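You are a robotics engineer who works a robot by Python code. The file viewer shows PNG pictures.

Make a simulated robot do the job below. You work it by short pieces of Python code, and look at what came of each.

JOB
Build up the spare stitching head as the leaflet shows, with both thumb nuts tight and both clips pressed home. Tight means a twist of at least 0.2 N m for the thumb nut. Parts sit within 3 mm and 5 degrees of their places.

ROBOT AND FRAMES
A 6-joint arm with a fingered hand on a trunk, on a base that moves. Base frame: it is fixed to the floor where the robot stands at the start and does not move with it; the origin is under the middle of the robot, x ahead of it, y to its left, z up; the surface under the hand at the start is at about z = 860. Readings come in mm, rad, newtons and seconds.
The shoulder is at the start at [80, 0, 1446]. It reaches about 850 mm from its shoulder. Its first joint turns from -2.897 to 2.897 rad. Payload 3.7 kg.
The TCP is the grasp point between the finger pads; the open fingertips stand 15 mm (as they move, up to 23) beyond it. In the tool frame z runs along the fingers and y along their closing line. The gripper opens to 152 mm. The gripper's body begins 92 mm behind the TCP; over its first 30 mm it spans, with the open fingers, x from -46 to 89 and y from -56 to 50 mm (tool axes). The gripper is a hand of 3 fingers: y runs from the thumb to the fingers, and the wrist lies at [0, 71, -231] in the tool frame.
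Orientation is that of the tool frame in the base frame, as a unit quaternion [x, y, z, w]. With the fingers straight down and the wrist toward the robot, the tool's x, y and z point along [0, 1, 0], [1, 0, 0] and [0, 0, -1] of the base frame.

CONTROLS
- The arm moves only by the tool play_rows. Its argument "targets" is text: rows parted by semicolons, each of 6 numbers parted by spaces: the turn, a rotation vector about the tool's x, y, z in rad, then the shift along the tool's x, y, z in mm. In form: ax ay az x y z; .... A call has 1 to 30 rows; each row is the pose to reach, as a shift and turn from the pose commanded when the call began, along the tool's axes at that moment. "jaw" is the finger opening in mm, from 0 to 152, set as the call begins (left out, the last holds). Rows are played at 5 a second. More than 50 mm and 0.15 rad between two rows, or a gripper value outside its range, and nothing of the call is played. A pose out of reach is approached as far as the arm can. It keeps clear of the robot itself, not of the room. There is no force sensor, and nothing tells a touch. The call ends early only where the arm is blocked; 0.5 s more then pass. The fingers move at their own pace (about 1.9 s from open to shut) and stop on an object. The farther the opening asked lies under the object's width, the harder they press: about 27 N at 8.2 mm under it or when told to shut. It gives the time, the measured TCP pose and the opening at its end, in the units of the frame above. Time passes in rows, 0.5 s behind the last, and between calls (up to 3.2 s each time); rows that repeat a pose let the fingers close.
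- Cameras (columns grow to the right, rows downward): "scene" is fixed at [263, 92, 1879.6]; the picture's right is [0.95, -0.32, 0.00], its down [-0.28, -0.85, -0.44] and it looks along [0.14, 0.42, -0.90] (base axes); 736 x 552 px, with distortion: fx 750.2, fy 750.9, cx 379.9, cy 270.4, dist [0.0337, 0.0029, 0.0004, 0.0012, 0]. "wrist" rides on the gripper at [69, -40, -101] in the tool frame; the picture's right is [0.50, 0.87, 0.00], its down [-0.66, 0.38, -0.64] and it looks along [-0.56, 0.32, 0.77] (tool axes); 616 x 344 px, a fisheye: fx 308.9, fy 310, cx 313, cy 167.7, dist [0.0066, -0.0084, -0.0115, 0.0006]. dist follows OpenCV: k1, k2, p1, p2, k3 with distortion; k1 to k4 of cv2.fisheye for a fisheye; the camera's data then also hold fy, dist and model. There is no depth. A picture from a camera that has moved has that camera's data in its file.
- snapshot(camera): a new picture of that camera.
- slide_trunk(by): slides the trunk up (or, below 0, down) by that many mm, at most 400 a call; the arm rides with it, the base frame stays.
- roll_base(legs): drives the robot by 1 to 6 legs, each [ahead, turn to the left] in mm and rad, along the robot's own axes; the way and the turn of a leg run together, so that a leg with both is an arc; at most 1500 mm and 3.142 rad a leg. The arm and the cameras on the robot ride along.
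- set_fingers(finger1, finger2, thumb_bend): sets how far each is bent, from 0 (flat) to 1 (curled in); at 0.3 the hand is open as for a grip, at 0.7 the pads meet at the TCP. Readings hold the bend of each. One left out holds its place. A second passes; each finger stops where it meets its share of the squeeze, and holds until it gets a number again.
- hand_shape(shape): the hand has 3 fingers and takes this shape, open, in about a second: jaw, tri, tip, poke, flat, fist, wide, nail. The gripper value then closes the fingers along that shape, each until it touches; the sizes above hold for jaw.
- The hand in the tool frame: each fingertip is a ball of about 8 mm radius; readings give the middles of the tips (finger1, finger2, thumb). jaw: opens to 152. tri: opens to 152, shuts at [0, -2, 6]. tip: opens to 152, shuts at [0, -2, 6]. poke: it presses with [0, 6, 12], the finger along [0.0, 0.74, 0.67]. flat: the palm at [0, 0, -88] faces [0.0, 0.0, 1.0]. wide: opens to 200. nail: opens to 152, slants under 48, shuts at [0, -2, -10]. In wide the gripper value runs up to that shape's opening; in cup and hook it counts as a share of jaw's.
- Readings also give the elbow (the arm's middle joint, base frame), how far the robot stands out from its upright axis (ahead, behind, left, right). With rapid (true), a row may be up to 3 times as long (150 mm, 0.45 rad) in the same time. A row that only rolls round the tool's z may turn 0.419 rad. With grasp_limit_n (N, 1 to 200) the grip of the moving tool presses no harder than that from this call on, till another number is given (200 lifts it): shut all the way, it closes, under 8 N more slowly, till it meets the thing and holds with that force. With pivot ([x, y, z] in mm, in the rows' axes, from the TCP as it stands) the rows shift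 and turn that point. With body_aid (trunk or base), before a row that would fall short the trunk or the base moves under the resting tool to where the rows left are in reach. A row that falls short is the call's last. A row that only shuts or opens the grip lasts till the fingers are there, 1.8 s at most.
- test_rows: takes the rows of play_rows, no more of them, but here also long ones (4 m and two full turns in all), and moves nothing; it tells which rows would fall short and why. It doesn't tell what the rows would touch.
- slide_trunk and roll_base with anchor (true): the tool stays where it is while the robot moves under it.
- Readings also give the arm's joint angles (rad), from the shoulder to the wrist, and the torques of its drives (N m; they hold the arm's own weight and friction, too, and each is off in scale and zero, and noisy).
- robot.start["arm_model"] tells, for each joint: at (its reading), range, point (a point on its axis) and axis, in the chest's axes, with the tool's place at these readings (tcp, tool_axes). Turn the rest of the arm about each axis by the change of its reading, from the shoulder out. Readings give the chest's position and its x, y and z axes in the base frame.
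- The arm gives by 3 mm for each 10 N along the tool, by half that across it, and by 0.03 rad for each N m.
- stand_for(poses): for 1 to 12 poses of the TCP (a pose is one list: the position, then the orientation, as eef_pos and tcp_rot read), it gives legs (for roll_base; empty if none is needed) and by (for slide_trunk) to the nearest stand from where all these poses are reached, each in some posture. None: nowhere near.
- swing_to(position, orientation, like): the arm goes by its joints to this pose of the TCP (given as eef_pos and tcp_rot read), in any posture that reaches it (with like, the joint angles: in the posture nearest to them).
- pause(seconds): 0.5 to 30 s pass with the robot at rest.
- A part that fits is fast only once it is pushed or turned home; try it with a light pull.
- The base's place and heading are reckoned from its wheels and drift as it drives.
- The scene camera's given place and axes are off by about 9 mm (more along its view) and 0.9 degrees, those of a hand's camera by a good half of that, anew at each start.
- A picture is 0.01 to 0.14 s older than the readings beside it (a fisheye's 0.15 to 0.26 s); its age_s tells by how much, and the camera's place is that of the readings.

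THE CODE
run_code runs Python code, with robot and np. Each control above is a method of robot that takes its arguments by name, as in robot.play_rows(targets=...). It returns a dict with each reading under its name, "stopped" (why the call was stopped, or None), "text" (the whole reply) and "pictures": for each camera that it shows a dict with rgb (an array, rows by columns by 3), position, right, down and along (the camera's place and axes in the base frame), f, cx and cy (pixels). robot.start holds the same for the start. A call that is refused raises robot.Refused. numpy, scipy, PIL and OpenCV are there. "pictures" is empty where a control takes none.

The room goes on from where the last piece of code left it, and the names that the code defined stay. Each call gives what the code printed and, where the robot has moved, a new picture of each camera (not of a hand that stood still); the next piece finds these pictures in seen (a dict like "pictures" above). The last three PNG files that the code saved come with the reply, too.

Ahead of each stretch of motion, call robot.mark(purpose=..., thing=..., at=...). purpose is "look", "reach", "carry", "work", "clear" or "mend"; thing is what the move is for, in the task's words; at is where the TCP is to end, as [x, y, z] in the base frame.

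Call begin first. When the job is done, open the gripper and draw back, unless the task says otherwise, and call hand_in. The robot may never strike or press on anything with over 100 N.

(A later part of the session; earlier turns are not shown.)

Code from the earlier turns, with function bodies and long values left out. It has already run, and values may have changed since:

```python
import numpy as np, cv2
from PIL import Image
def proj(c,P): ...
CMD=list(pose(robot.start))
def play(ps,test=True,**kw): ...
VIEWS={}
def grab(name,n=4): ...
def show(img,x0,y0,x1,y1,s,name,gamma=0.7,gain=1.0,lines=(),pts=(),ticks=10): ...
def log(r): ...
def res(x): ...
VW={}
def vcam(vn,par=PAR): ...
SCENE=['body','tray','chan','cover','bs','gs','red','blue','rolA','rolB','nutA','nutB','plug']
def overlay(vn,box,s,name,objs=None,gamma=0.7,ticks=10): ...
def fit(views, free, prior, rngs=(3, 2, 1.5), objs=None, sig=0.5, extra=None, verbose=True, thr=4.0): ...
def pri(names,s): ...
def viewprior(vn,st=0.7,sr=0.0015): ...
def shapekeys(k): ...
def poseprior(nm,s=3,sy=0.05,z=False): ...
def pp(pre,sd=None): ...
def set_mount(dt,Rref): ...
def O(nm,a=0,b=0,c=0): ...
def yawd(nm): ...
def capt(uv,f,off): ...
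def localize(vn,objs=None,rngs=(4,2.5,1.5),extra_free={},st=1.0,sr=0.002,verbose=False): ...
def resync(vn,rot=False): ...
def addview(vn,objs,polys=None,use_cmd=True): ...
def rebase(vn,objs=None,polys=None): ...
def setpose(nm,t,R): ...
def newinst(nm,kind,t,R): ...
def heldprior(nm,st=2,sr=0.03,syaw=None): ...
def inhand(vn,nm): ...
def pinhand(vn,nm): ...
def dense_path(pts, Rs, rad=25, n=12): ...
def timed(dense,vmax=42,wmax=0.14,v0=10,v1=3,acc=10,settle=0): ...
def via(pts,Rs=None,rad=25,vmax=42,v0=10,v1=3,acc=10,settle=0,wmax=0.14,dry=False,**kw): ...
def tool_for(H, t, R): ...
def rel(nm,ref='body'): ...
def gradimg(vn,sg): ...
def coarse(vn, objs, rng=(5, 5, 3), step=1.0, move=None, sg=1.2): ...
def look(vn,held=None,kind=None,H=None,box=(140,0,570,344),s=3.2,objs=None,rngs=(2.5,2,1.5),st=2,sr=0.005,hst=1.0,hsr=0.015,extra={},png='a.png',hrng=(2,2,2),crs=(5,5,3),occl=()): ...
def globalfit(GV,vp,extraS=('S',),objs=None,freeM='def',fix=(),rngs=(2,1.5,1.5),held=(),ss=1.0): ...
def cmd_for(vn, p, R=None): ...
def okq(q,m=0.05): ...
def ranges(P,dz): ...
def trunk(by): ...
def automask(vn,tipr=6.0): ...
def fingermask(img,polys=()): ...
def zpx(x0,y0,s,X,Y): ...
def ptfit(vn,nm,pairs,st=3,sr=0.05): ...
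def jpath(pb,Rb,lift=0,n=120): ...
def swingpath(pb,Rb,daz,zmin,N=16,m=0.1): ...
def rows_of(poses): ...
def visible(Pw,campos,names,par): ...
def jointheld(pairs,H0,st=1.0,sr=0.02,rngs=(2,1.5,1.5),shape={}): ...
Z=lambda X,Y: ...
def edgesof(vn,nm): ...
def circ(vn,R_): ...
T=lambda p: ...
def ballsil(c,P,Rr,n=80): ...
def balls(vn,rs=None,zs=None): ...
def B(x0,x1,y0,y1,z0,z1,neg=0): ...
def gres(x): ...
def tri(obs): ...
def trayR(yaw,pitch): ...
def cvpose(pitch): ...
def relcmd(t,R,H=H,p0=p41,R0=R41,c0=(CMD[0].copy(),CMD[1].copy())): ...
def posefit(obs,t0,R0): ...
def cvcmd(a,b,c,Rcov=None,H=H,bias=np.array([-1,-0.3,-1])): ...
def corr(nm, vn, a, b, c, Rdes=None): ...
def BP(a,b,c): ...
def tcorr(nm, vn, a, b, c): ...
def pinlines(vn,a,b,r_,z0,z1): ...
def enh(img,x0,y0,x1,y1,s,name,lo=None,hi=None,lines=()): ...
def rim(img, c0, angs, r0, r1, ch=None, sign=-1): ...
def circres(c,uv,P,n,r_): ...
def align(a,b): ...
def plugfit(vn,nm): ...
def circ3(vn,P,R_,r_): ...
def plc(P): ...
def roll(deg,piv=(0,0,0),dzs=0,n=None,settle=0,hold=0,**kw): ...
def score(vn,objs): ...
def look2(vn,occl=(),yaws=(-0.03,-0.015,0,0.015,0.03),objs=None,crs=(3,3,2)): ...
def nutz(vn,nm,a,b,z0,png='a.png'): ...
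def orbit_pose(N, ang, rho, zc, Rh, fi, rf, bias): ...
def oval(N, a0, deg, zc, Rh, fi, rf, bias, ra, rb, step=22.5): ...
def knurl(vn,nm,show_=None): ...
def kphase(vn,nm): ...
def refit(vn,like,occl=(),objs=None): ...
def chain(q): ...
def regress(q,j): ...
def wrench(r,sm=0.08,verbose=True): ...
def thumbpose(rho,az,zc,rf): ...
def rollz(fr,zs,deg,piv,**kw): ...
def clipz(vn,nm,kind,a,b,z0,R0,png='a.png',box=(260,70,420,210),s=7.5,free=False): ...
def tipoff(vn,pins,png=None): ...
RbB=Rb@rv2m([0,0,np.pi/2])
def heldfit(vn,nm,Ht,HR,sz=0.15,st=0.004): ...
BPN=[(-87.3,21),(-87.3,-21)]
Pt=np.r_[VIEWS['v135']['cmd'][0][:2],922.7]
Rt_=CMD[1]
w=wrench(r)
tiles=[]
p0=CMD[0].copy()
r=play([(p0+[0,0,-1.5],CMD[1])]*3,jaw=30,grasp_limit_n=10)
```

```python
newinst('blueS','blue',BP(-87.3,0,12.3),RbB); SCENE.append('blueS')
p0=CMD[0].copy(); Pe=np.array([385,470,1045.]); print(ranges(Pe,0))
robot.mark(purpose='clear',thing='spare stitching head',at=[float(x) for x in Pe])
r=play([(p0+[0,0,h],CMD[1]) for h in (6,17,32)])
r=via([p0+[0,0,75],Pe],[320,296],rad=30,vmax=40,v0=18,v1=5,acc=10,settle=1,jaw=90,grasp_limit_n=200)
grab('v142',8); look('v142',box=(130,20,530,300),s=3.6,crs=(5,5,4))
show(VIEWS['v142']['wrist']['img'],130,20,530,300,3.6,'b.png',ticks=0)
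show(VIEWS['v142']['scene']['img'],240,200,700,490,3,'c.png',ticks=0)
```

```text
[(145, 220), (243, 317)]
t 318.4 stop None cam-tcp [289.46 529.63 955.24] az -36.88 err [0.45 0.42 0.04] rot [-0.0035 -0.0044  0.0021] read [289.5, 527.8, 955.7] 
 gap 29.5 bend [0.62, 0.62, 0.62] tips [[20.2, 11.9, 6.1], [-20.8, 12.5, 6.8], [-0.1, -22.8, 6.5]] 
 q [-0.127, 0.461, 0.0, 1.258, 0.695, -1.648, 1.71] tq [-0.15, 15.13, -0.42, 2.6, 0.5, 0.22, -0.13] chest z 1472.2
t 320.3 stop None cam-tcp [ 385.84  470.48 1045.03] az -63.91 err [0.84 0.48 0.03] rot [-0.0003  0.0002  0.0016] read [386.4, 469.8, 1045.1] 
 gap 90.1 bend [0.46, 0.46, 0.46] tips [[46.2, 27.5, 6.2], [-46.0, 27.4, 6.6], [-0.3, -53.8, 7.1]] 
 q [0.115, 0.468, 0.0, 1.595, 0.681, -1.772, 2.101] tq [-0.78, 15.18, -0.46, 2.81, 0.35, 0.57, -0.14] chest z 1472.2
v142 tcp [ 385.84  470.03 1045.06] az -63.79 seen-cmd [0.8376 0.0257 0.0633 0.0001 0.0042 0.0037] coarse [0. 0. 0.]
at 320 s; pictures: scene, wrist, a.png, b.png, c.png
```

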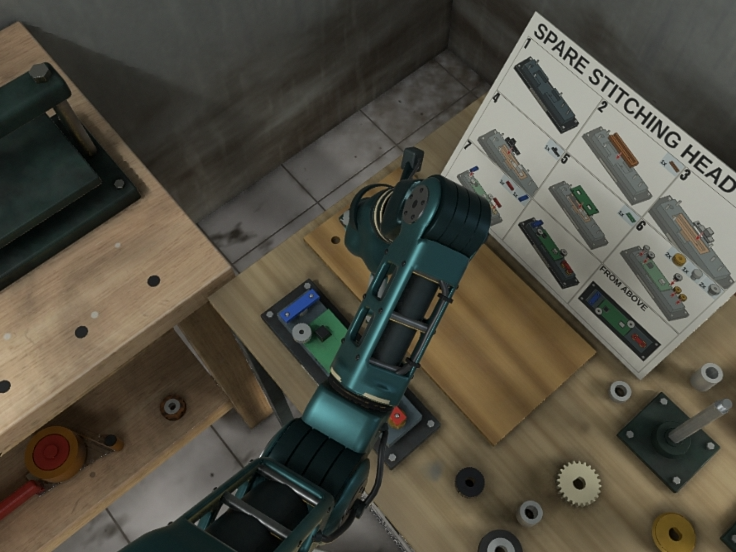

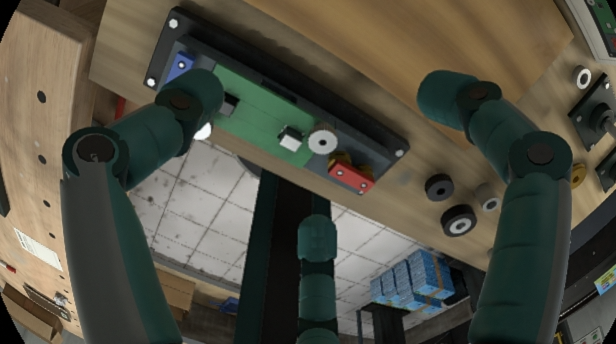

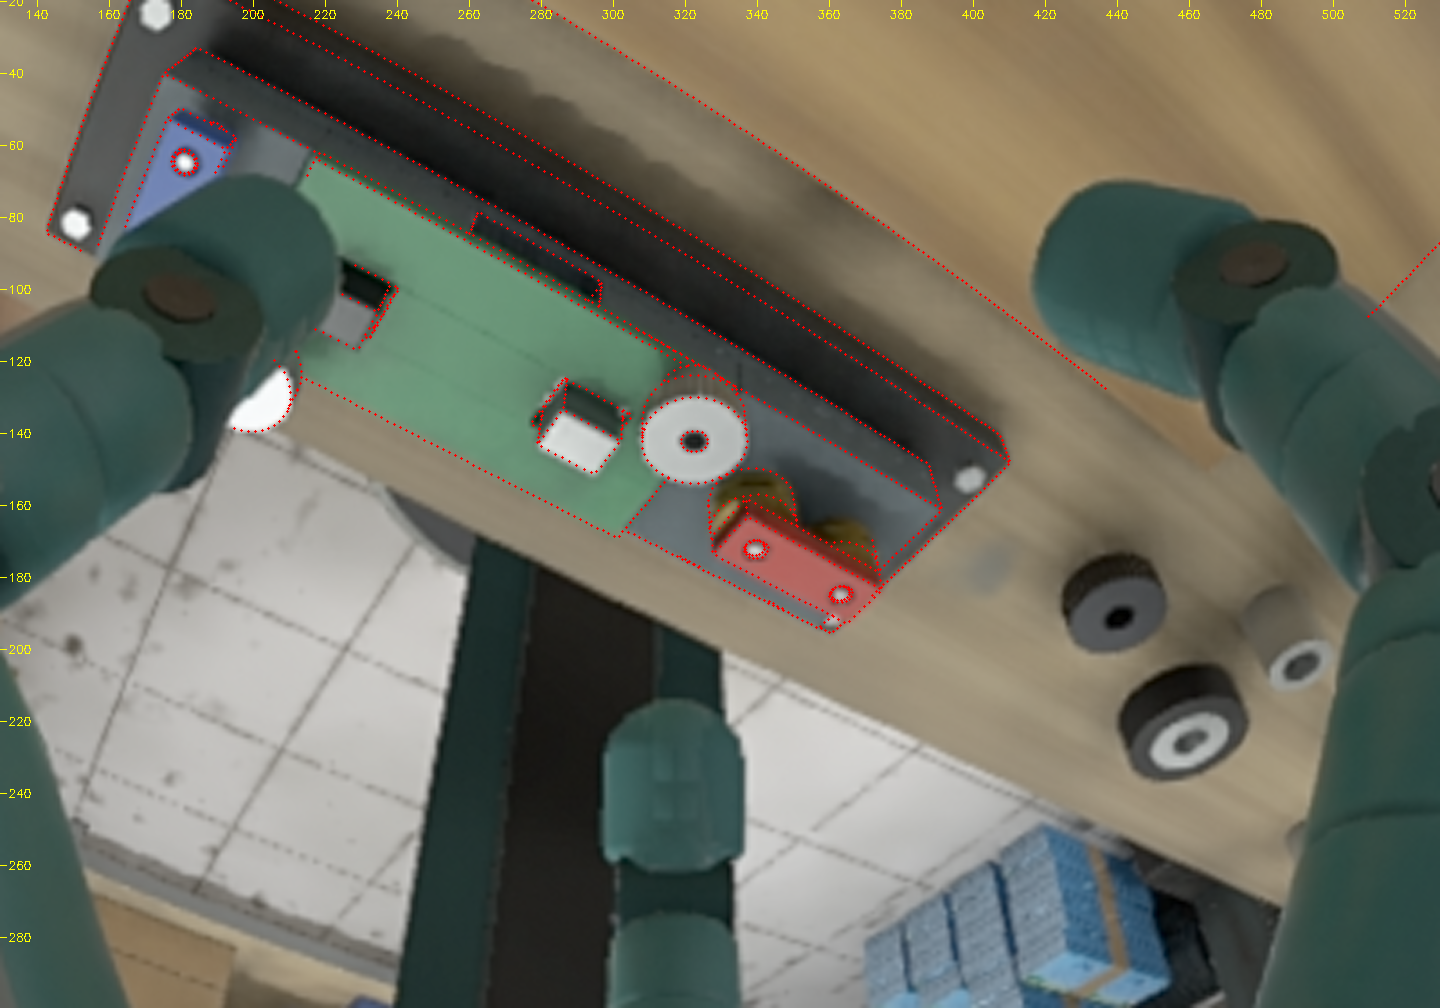

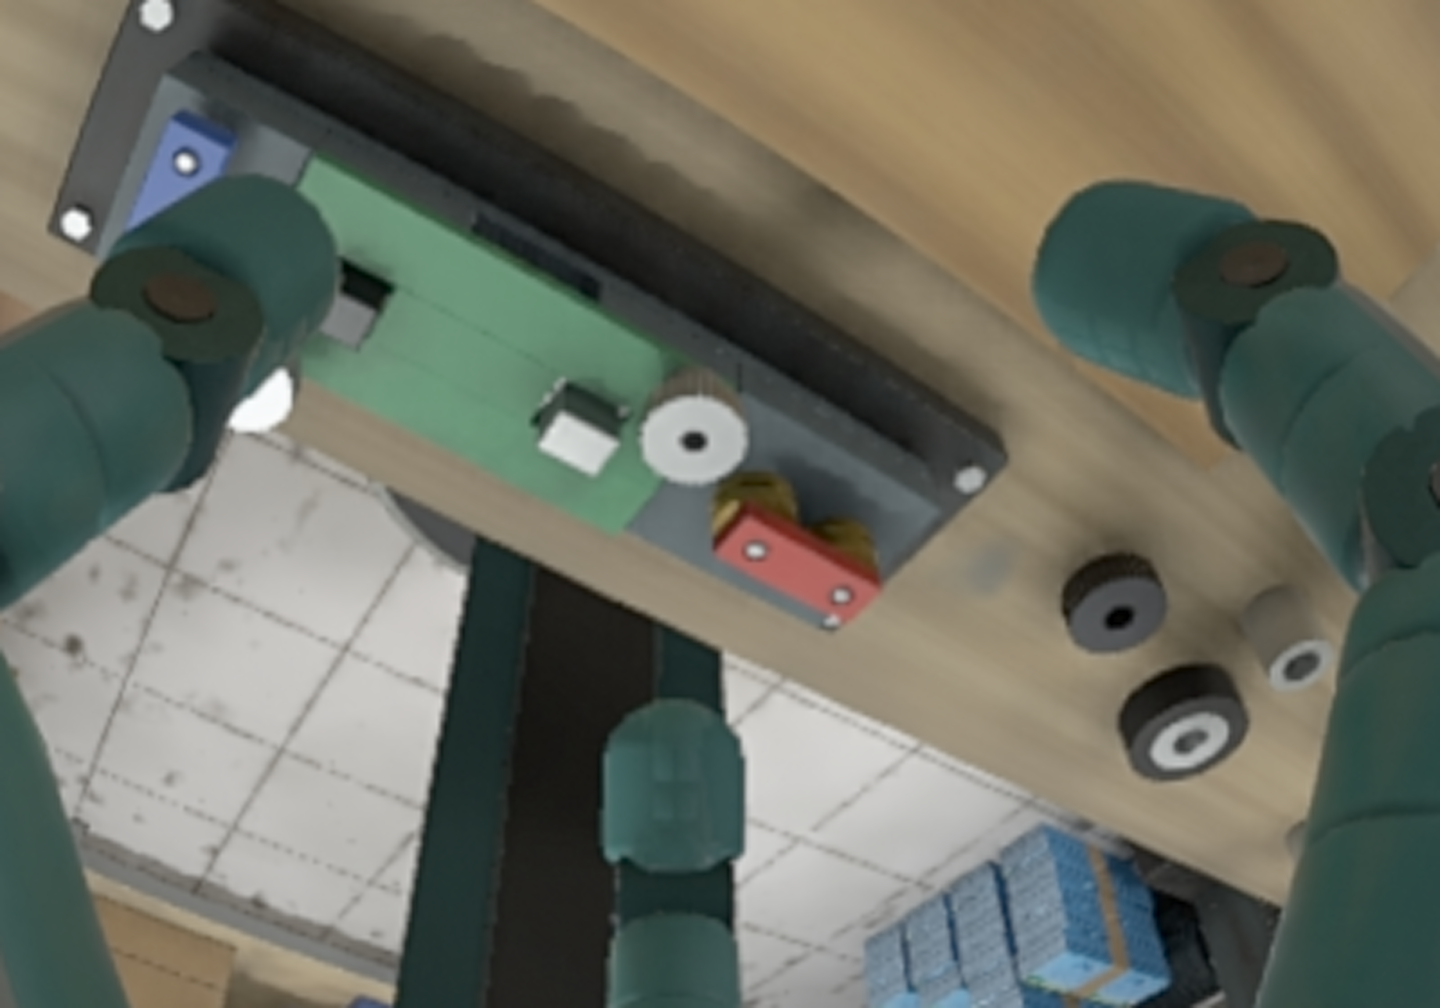

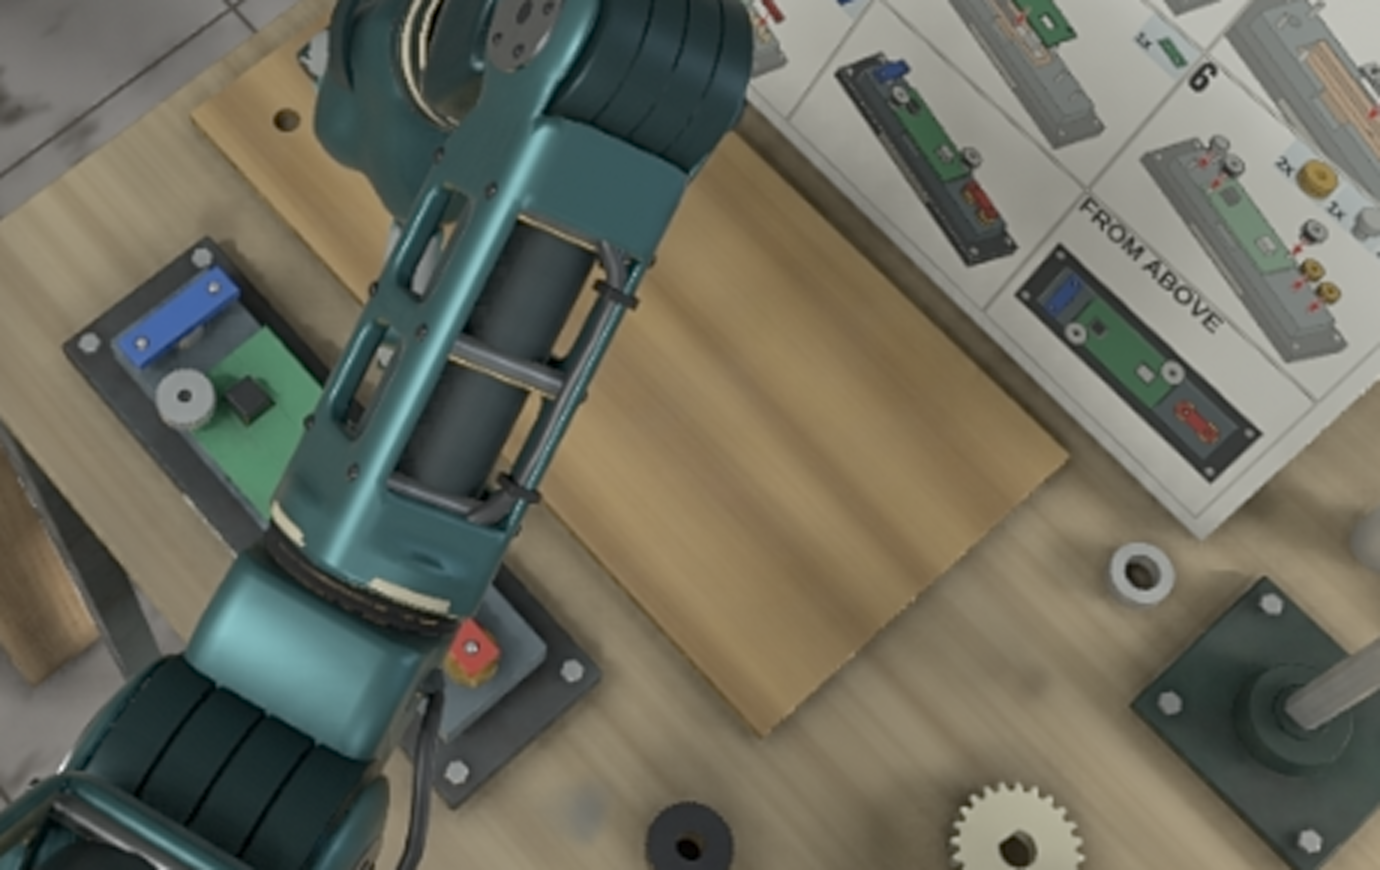

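```python
kphase('v96','n96'); kphase('v130','nutR'); kphase('v111','n111'); kphase('v141','nutL')
a=robot.start['pictures']['scene']['rgb']; b=VIEWS['v142']['scene']['img']
Image.fromarray(np.hstack([a,np.clip(b,0,255).astype(np.uint8)])).save('a.png')
for nm,kind in (('gsS',0),('bsS',0),('cvS',0),('chanS',0)): rel(nm)
```

```text
v96 knurl phase 1.72 amp 4377 by sector [(2.1, 571), (2.3, 578), (2.3, 581), (1.7, 534), (1.1, 559), (0.6, 420), (0.9, 394), (1.4, 519), (2.3, 539)]
v130 knurl phase 1.79 amp 3128 by sector [(1.7, 376), (1.8, 404), (1.8, 401), (1.5, 396), (8.7, 92), (1.4, 21), (1.6, 500), (2.1, 562), (2.1, 528)]
v111 knurl phase 3.95 amp 3364 by sector [(3.7, 332), (3.5, 469), (3.9, 535), (3.9, 469), (3.9, 292), (4.3, 182), (4.6, 431), (4.0, 388), (4.0, 323)]
v141 knurl phase 3.96 amp 1695 by sector [(4.2, 81), (3.1, 499), (4.0, 512), (3.8, 336), (3.9, 105), (6.4, 191), (4.0, 75), (4.5, 166), (7.5, 23)]
gsS in body [31.61  0.08 -8.59] deg [-0.02  0.03 -0.16]
bsS in body [-37.23  -0.14  -9.22] deg [-0.02  0.31  0.72]
cvS in body [0.21 0.22 0.26] deg [-0.25  0.08 -0.32]
chanS in body [ -0.28   0.23 -13.69] deg [ 0.11 -0.06  0.05]
at 320 s; pictures: a.png
```

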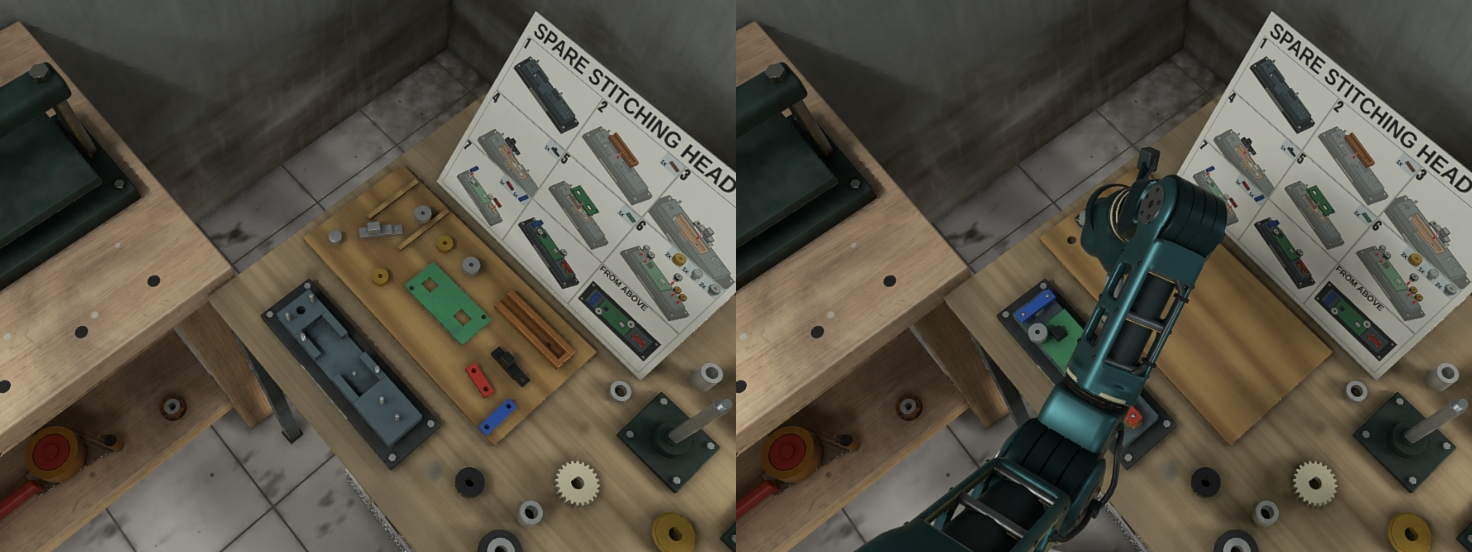

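Request:
hand_in()

```text
Handed in.
```

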